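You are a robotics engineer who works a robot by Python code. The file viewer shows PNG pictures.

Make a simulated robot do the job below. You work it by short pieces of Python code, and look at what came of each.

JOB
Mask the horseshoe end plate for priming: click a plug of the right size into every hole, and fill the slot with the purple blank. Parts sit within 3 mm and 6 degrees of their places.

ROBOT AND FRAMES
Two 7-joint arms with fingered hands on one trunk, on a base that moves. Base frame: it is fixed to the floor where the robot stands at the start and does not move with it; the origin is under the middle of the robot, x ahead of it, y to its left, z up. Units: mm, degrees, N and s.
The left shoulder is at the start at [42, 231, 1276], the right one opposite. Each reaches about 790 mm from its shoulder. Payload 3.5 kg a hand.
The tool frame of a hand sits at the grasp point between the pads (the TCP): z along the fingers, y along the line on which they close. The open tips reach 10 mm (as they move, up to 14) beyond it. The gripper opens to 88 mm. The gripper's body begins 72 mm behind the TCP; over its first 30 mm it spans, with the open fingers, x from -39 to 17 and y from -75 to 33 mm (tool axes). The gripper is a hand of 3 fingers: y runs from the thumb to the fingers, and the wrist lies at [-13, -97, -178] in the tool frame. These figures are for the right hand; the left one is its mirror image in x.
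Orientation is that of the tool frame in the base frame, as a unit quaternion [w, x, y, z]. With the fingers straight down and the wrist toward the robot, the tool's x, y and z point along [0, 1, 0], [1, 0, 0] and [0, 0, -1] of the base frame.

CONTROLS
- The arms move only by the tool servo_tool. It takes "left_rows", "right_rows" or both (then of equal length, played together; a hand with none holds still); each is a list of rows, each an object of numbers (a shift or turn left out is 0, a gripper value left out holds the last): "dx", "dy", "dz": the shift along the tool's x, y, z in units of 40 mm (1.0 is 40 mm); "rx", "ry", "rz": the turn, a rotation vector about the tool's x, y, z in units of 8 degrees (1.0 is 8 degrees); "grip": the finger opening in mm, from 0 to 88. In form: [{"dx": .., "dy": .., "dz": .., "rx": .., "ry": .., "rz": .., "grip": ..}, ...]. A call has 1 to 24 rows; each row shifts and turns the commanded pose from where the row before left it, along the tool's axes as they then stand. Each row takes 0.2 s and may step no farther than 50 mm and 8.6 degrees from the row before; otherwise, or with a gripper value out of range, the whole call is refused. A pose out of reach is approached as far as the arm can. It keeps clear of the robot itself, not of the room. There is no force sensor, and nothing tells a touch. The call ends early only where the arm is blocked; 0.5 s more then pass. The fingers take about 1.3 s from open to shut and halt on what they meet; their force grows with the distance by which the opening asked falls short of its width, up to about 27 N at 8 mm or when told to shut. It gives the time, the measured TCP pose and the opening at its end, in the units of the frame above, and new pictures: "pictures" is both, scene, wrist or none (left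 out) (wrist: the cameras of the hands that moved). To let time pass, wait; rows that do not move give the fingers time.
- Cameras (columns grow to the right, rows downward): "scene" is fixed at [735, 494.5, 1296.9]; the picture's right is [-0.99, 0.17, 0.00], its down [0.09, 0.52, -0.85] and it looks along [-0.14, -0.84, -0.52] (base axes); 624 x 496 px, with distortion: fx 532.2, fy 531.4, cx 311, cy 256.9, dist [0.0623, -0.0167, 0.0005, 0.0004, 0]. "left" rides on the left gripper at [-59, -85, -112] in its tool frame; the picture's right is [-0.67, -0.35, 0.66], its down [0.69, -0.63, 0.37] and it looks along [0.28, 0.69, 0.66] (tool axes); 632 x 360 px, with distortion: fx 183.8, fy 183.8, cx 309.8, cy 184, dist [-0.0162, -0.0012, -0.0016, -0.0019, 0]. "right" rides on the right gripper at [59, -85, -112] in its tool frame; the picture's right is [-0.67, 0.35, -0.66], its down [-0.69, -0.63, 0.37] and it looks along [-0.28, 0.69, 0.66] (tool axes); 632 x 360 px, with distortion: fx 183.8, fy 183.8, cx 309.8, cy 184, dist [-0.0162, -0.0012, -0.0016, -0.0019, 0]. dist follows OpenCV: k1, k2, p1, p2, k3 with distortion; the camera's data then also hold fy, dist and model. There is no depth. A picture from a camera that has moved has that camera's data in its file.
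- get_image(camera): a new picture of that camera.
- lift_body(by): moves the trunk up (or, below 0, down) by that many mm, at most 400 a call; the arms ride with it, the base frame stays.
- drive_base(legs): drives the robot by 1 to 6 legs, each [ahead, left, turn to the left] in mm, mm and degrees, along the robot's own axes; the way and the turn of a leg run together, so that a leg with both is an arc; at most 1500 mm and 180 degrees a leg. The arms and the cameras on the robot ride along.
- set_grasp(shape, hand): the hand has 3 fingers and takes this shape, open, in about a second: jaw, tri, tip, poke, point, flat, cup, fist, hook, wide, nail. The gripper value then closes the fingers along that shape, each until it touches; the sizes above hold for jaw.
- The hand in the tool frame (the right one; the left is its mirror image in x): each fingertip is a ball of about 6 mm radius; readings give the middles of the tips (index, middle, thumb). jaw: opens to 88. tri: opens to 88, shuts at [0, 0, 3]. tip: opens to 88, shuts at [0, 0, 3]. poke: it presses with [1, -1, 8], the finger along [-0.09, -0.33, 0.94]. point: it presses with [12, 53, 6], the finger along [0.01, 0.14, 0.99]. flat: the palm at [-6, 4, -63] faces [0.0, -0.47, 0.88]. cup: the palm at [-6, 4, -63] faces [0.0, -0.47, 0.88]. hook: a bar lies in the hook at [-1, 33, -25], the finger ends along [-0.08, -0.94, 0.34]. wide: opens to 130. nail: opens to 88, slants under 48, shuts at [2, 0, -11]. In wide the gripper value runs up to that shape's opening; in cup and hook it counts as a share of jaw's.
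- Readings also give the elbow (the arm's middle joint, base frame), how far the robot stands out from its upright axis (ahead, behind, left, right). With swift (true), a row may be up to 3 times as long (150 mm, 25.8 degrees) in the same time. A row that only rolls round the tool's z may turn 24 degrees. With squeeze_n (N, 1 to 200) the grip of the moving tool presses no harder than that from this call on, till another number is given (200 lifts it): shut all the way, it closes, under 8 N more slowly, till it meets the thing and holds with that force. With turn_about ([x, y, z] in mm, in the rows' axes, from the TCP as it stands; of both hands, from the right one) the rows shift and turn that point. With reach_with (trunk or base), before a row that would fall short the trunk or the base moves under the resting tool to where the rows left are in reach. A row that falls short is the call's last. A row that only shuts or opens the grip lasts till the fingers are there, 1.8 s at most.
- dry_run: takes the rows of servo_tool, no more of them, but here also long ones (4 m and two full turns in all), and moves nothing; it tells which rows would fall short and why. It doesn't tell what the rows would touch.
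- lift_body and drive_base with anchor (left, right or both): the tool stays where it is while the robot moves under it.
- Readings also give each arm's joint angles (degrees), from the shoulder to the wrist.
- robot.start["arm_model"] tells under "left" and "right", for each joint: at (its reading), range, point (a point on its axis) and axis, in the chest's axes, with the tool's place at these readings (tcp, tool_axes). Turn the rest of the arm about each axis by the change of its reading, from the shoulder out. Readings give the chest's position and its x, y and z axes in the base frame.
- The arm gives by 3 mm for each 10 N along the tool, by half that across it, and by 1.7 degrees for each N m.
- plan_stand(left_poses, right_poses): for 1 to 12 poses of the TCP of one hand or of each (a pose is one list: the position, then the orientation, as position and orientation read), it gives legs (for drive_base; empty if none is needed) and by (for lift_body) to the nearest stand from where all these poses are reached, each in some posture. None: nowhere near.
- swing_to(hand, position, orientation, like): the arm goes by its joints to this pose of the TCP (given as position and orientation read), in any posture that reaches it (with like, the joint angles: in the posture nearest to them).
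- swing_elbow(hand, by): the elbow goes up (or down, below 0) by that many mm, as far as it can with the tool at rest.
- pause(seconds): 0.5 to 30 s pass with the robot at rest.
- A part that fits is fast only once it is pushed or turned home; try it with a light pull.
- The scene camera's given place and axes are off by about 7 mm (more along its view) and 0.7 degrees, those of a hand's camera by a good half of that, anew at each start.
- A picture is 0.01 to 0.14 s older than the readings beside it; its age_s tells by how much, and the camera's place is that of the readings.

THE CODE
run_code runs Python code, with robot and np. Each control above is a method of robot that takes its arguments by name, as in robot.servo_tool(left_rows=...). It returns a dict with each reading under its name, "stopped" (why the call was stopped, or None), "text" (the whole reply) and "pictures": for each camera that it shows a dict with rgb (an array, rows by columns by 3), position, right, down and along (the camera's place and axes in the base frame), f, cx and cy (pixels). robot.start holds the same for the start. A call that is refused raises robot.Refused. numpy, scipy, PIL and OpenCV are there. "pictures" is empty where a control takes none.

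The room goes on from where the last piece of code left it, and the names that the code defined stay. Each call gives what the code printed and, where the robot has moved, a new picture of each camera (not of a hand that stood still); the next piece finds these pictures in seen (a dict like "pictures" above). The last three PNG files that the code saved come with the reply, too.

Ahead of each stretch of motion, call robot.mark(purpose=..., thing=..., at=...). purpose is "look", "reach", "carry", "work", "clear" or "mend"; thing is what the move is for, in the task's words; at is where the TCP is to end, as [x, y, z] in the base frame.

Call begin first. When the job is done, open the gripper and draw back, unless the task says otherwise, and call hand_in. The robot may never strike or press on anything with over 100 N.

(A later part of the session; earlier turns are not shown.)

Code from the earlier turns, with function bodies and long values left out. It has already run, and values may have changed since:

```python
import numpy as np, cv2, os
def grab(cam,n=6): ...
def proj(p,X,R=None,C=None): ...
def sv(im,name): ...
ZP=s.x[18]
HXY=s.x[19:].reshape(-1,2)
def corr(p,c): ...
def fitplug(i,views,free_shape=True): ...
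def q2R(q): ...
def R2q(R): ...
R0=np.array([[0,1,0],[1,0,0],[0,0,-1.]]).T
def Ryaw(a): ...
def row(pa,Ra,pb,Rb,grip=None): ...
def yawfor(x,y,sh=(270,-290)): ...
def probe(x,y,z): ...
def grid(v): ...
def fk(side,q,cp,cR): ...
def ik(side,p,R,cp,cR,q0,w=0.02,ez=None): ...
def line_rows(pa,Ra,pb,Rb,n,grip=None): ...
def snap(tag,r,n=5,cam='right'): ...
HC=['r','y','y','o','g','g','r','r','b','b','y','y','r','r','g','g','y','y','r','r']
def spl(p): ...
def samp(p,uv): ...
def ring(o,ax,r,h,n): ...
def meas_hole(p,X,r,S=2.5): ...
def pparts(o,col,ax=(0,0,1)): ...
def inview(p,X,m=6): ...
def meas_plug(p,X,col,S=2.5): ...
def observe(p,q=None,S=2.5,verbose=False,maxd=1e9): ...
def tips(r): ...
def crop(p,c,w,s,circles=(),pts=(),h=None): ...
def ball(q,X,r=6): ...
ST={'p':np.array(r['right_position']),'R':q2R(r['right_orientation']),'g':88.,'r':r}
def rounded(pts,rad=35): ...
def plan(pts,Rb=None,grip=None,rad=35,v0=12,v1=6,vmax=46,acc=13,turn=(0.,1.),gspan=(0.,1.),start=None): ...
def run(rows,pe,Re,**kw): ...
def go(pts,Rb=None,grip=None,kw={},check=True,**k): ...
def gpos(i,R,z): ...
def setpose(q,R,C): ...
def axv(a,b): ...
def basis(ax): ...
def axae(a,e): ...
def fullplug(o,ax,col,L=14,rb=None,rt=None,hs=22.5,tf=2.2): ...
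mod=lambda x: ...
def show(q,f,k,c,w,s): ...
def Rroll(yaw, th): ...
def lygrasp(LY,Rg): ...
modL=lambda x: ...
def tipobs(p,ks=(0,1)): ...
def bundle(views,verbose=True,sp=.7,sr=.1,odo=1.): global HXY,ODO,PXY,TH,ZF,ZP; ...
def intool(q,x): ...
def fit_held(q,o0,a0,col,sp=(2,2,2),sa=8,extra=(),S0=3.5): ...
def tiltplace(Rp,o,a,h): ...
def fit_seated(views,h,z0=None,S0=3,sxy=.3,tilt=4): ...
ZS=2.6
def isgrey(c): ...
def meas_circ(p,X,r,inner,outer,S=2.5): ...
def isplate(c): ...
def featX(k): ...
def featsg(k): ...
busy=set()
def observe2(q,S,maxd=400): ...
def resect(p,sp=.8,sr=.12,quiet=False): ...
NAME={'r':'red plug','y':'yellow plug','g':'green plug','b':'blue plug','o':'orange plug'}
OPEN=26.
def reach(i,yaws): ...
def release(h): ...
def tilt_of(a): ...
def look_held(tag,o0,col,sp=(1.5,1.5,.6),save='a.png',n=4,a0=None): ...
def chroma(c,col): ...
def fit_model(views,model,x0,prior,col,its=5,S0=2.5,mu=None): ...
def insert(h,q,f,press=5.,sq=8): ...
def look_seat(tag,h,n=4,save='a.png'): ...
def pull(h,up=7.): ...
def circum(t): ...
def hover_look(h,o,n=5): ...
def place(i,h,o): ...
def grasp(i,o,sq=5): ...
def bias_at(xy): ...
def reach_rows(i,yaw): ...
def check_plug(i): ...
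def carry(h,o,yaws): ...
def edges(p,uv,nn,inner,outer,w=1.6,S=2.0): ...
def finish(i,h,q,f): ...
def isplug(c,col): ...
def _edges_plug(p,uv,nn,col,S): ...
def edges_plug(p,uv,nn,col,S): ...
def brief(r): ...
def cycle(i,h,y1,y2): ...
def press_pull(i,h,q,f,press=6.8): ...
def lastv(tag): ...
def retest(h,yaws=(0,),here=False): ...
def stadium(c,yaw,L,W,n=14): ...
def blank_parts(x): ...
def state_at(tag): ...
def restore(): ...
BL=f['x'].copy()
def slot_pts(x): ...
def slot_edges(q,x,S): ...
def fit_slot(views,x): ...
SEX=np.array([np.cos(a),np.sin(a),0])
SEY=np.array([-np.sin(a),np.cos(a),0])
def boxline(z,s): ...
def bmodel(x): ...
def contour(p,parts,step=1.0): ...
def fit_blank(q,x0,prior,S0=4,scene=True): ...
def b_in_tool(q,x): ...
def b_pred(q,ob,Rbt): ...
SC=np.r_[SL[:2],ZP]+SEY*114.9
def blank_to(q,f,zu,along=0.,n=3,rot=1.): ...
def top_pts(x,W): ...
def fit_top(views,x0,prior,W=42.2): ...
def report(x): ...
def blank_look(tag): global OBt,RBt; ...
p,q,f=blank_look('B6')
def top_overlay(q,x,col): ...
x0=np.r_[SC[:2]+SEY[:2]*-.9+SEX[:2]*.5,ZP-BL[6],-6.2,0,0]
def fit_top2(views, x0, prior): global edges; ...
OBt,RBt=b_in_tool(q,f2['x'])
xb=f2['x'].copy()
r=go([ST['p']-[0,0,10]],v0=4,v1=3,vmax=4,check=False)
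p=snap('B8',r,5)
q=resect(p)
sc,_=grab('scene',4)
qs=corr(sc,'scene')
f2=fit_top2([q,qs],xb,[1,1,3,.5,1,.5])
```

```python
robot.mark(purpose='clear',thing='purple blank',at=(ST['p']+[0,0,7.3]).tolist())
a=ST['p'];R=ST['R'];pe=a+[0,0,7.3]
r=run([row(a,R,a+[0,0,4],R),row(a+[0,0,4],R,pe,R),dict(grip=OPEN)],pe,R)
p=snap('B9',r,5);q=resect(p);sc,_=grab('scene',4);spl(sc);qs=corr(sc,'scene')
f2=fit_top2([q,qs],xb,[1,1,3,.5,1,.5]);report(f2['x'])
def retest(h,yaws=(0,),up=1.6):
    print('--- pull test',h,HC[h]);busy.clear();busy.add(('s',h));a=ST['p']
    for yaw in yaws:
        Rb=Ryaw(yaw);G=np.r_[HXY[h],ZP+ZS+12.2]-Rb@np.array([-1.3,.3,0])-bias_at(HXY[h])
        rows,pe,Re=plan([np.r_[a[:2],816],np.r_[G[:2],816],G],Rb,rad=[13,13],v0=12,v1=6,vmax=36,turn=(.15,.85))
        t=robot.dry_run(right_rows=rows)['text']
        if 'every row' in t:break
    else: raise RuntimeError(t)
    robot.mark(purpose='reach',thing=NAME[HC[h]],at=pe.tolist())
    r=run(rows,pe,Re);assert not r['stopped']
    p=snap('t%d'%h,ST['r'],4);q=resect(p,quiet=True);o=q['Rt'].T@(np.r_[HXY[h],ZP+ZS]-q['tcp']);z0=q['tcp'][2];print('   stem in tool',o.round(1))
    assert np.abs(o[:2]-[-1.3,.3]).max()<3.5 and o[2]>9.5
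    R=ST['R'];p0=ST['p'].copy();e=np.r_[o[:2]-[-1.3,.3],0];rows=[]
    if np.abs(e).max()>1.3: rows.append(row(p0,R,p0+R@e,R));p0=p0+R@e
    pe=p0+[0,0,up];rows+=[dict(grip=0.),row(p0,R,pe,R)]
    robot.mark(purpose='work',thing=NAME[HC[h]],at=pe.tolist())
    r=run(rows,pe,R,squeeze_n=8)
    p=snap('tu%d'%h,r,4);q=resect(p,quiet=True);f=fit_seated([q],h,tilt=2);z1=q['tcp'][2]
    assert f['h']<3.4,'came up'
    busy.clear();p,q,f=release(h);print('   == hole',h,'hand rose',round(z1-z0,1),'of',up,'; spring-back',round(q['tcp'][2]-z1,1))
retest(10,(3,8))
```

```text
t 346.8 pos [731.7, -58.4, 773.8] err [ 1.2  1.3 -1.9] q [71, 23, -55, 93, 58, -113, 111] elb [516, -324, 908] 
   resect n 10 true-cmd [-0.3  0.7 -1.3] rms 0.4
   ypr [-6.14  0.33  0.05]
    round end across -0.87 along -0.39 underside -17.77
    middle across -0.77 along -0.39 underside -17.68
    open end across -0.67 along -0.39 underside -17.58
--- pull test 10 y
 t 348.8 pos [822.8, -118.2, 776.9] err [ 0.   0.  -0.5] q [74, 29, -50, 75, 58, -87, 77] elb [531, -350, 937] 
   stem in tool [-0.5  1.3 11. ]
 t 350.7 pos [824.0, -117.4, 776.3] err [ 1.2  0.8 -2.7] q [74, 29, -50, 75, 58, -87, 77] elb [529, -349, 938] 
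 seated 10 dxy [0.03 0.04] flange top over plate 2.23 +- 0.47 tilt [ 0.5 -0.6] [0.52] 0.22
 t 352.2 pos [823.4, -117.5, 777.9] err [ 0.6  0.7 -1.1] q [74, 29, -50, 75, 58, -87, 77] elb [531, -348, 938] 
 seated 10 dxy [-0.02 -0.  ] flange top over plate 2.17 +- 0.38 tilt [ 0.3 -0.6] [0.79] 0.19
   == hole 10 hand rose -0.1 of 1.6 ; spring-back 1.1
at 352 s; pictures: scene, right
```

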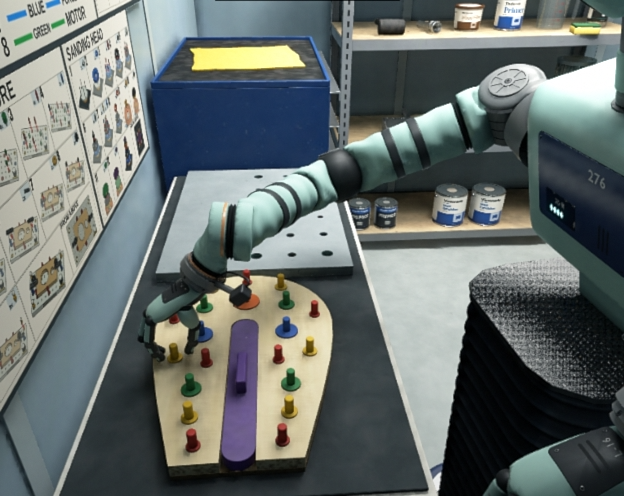

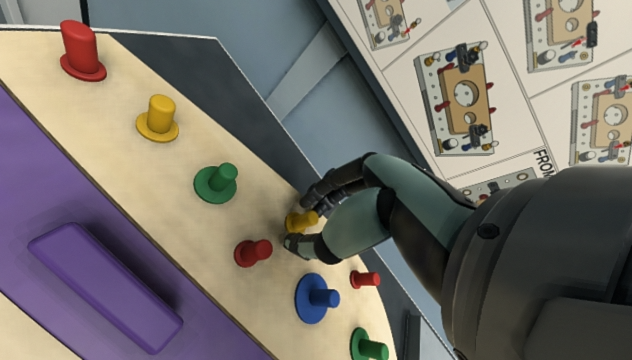

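```python
retest(11,(0,5))
a=ST['p'];end=np.array([640,-300,905.])
robot.mark(purpose='clear',thing='horseshoe end plate',at=end.tolist())
r=go([np.r_[a[:2],850],end],R0,grip=70,rad=30,v0=12,v1=8,gspan=(.25,1))
p=snap('end',r,6);q=resect(p)
sc,_=grab('scene',8);spl(sc);qs=corr(sc,'scene')
for h in range(20):
    vs=[qs]+([q] if inview(q,np.r_[HXY[h],ZP],14) and inview(q,np.r_[HXY[h],ZP+25],10) else [])
    print(HC[h],end='');fit_seated(vs,h,z0=ZP+2.6,tilt=2)
f2=fit_top2([q,qs],xb,[1,1,3,.5,1,.5]);report(f2['x'])
sv(crop(sc,(243,372),105,5),'a.png');sv(crop(p,(200,150),170,3.5,h=150),'b.png')
```

```text
--- pull test 11 y
 t 354.6 pos [627.6, -97.5, 777.7] err [ 2.  -0.3  0.2] q [63, 34, -57, 121, 68, -126, 124] elb [490, -391, 894] 
   stem in tool [ 0.4  0.8 11.6]
 t 356.6 pos [626.8, -96.6, 777.6] err [ 0.7 -1.1 -1.5] q [63, 34, -57, 120, 68, -126, 124] elb [495, -390, 894] 
 seated 11 dxy [-0.26 -0.33] flange top over plate 2.35 +- 0.5 tilt [1.2 0.2] [0.47] 0.29
 t 357.9 pos [627.3, -96.3, 779.0] err [ 1.2 -0.8 -0.1] q [63, 34, -57, 120, 68, -127, 124] elb [495, -390, 894] 
 seated 11 dxy [0.1  0.08] flange top over plate 2.06 +- 0.39 tilt [ 0.8 -1.3] [0.79] 0.2
   == hole 11 hand rose 0.3 of 1.6 ; spring-back 0.8
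 t 360.3 pos [642.0, -301.3, 904.9] err [ 2.  -1.3 -0.1] q [49, 67, -18, 132, 94, -117, 96] elb [407, -538, 973] 
   resect n 20 true-cmd [ 1.3 -1.7 -0.2] rms 0.36
r seated 0 dxy [ 0.02 -0.03] flange top over plate 2.64 +- 0.19 tilt [-0.1 -0.2] [0.98 1.  ] 0.14
y seated 1 dxy [-0.17  0.16] flange top over plate 2.33 +- 0.17 tilt [ 0.5 -0.6] [0.96 0.88] 0.14
y seated 2 dxy [-0.21  0.22] flange top over plate 2.57 +- 0.19 tilt [ 0.2 -0.6] [1. 1.] 0.16
o seated 3 dxy [-0.01 -0.02] flange top over plate 2.42 +- 0.12 tilt [ 0.1 -0. ] [1. 1.] 0.12
g seated 4 dxy [0.15 0.04] flange top over plate 2.5 +- 0.14 tilt [-0.1 -0.2] [1. 1.] 0.1
g seated 5 dxy [0.05 0.03] flange top over plate 2.38 +- 0.16 tilt [ 0.1 -0.4] [1. 1.] 0.11
r seated 6 dxy [0.15 0.07] flange top over plate 2.48 +- 0.15 tilt [0.5 0. ] [1. 1.] 0.12
r seated 7 dxy [ 0.19 -0.  ] flange top over plate 2.51 +- 0.16 tilt [-0.3 -0.4] [1. 1.] 0.08
b seated 8 dxy [0.25 0.17] flange top over plate 2.45 +- 0.1 tilt [-0.1 -0.1] [1. 1.] 0.11
b seated 9 dxy [ 0.13 -0.07] flange top over plate 2.49 +- 0.1 tilt [ 0.  -0.5] [1. 1.] 0.1
y seated 10 dxy [ 0.1  -0.04] flange top over plate 2.37 +- 0.12 tilt [0.4 0.1] [1.   0.98] 0.11
y seated 11 dxy [0.18 0.09] flange top over plate 2.3 +- 0.11 tilt [-0.4 -0.8] [1. 1.] 0.13
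r seated 12 dxy [0.11 0.09] flange top over plate 2.48 +- 0.12 tilt [ 0.1 -0.3] [1. 1.] 0.09
r seated 13 dxy [0.16 0.1 ] flange top over plate 2.38 +- 0.11 tilt [-0.1 -0.4] [1. 1.] 0.1
g seated 14 dxy [0.18 0.08] flange top over plate 2.61 +- 0.09 tilt [-0.1  0.1] [1. 1.] 0.11
g seated 15 dxy [0.04 0.28] flange top over plate 2.5 +- 0.07 tilt [-0.1 -0.5] [1. 1.] 0.12
y seated 16 dxy [0.19 0.17] flange top over plate 2.53 +- 0.09 tilt [0.6 0.3] [1.   0.97] 0.14
y seated 17 dxy [0.09 0.34] flange top over plate 2.54 +- 0.07 tilt [0.2 0.1] [0.98 0.96] 0.13
r seated 18 dxy [0.46 0.05] flange top over plate 2.43 +- 0.41 tilt [ 0.3 -0.1] [1.] 0.12
r seated 19 dxy [ 0.19 -0.03] flange top over plate 2.27 +- 0.43 tilt [0.5 0. ] [1.] 0.1
   ypr [-6.13  0.54  0.18]
    round end across -1.14 along 0.31 underside -17.58
    middle across -1.06 along 0.31 underside -17.23
    open end across -0.97 along 0.31 underside -16.88
at 360 s; pictures: scene, right, a.png, b.png
```

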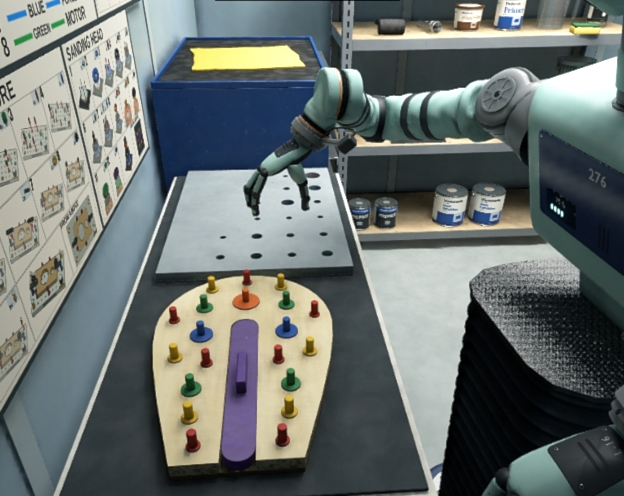

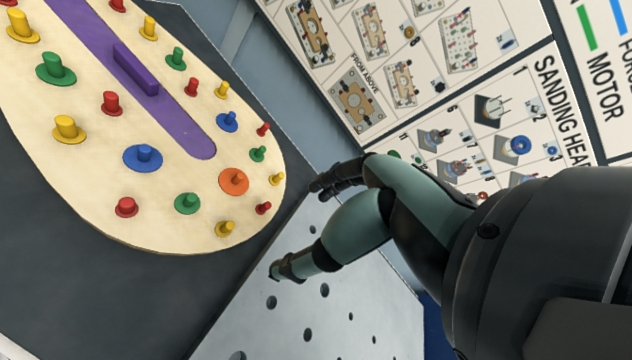

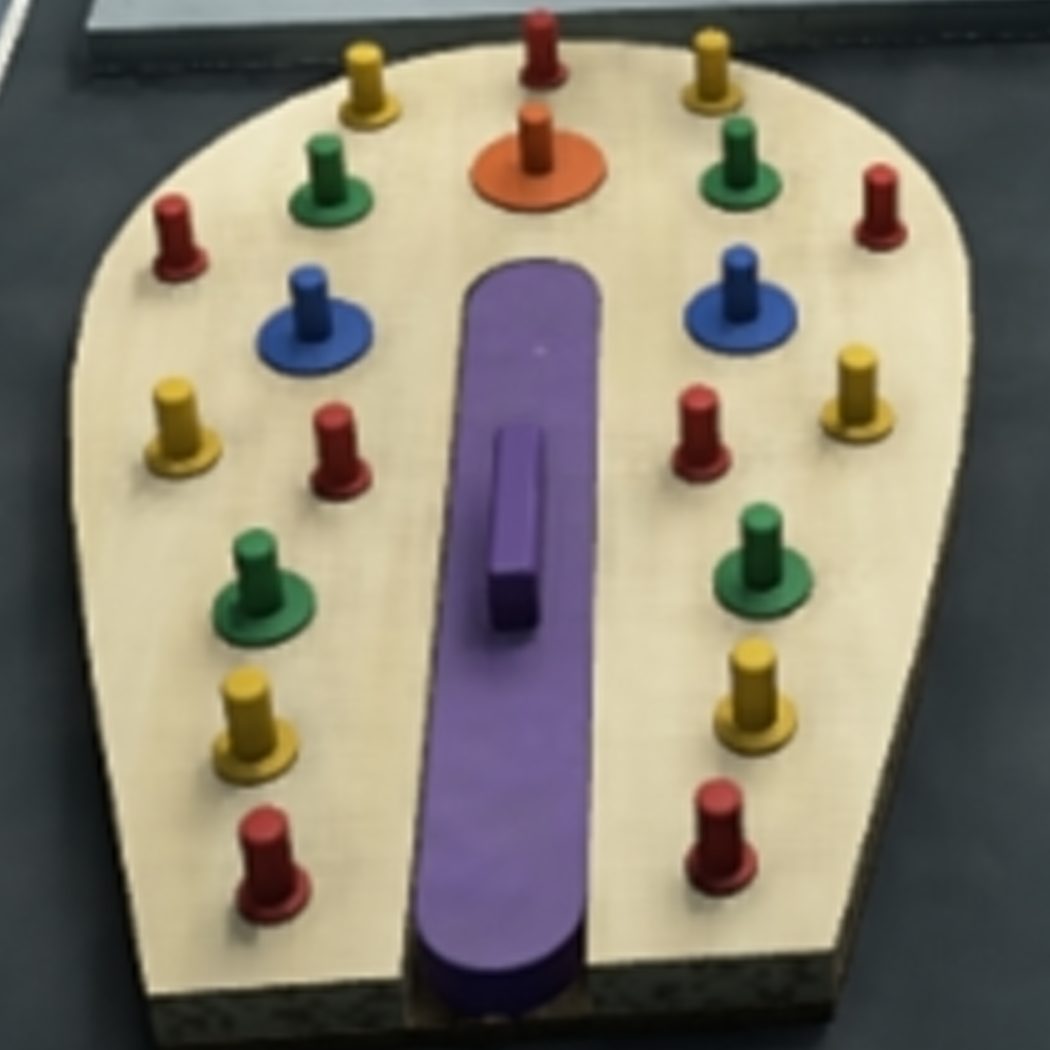

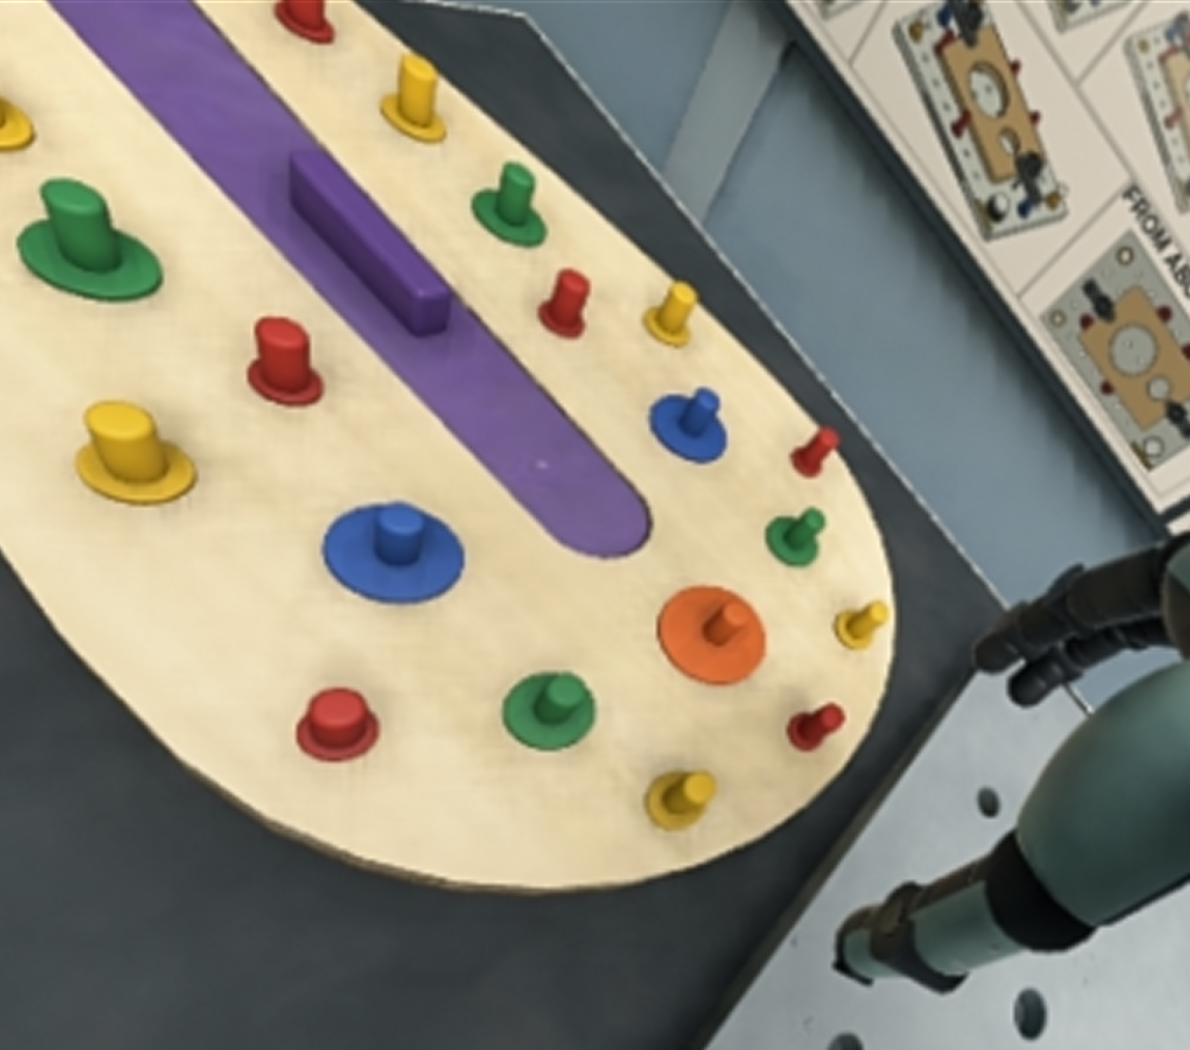

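Request:
hand_in()

```text
Handed in.
```

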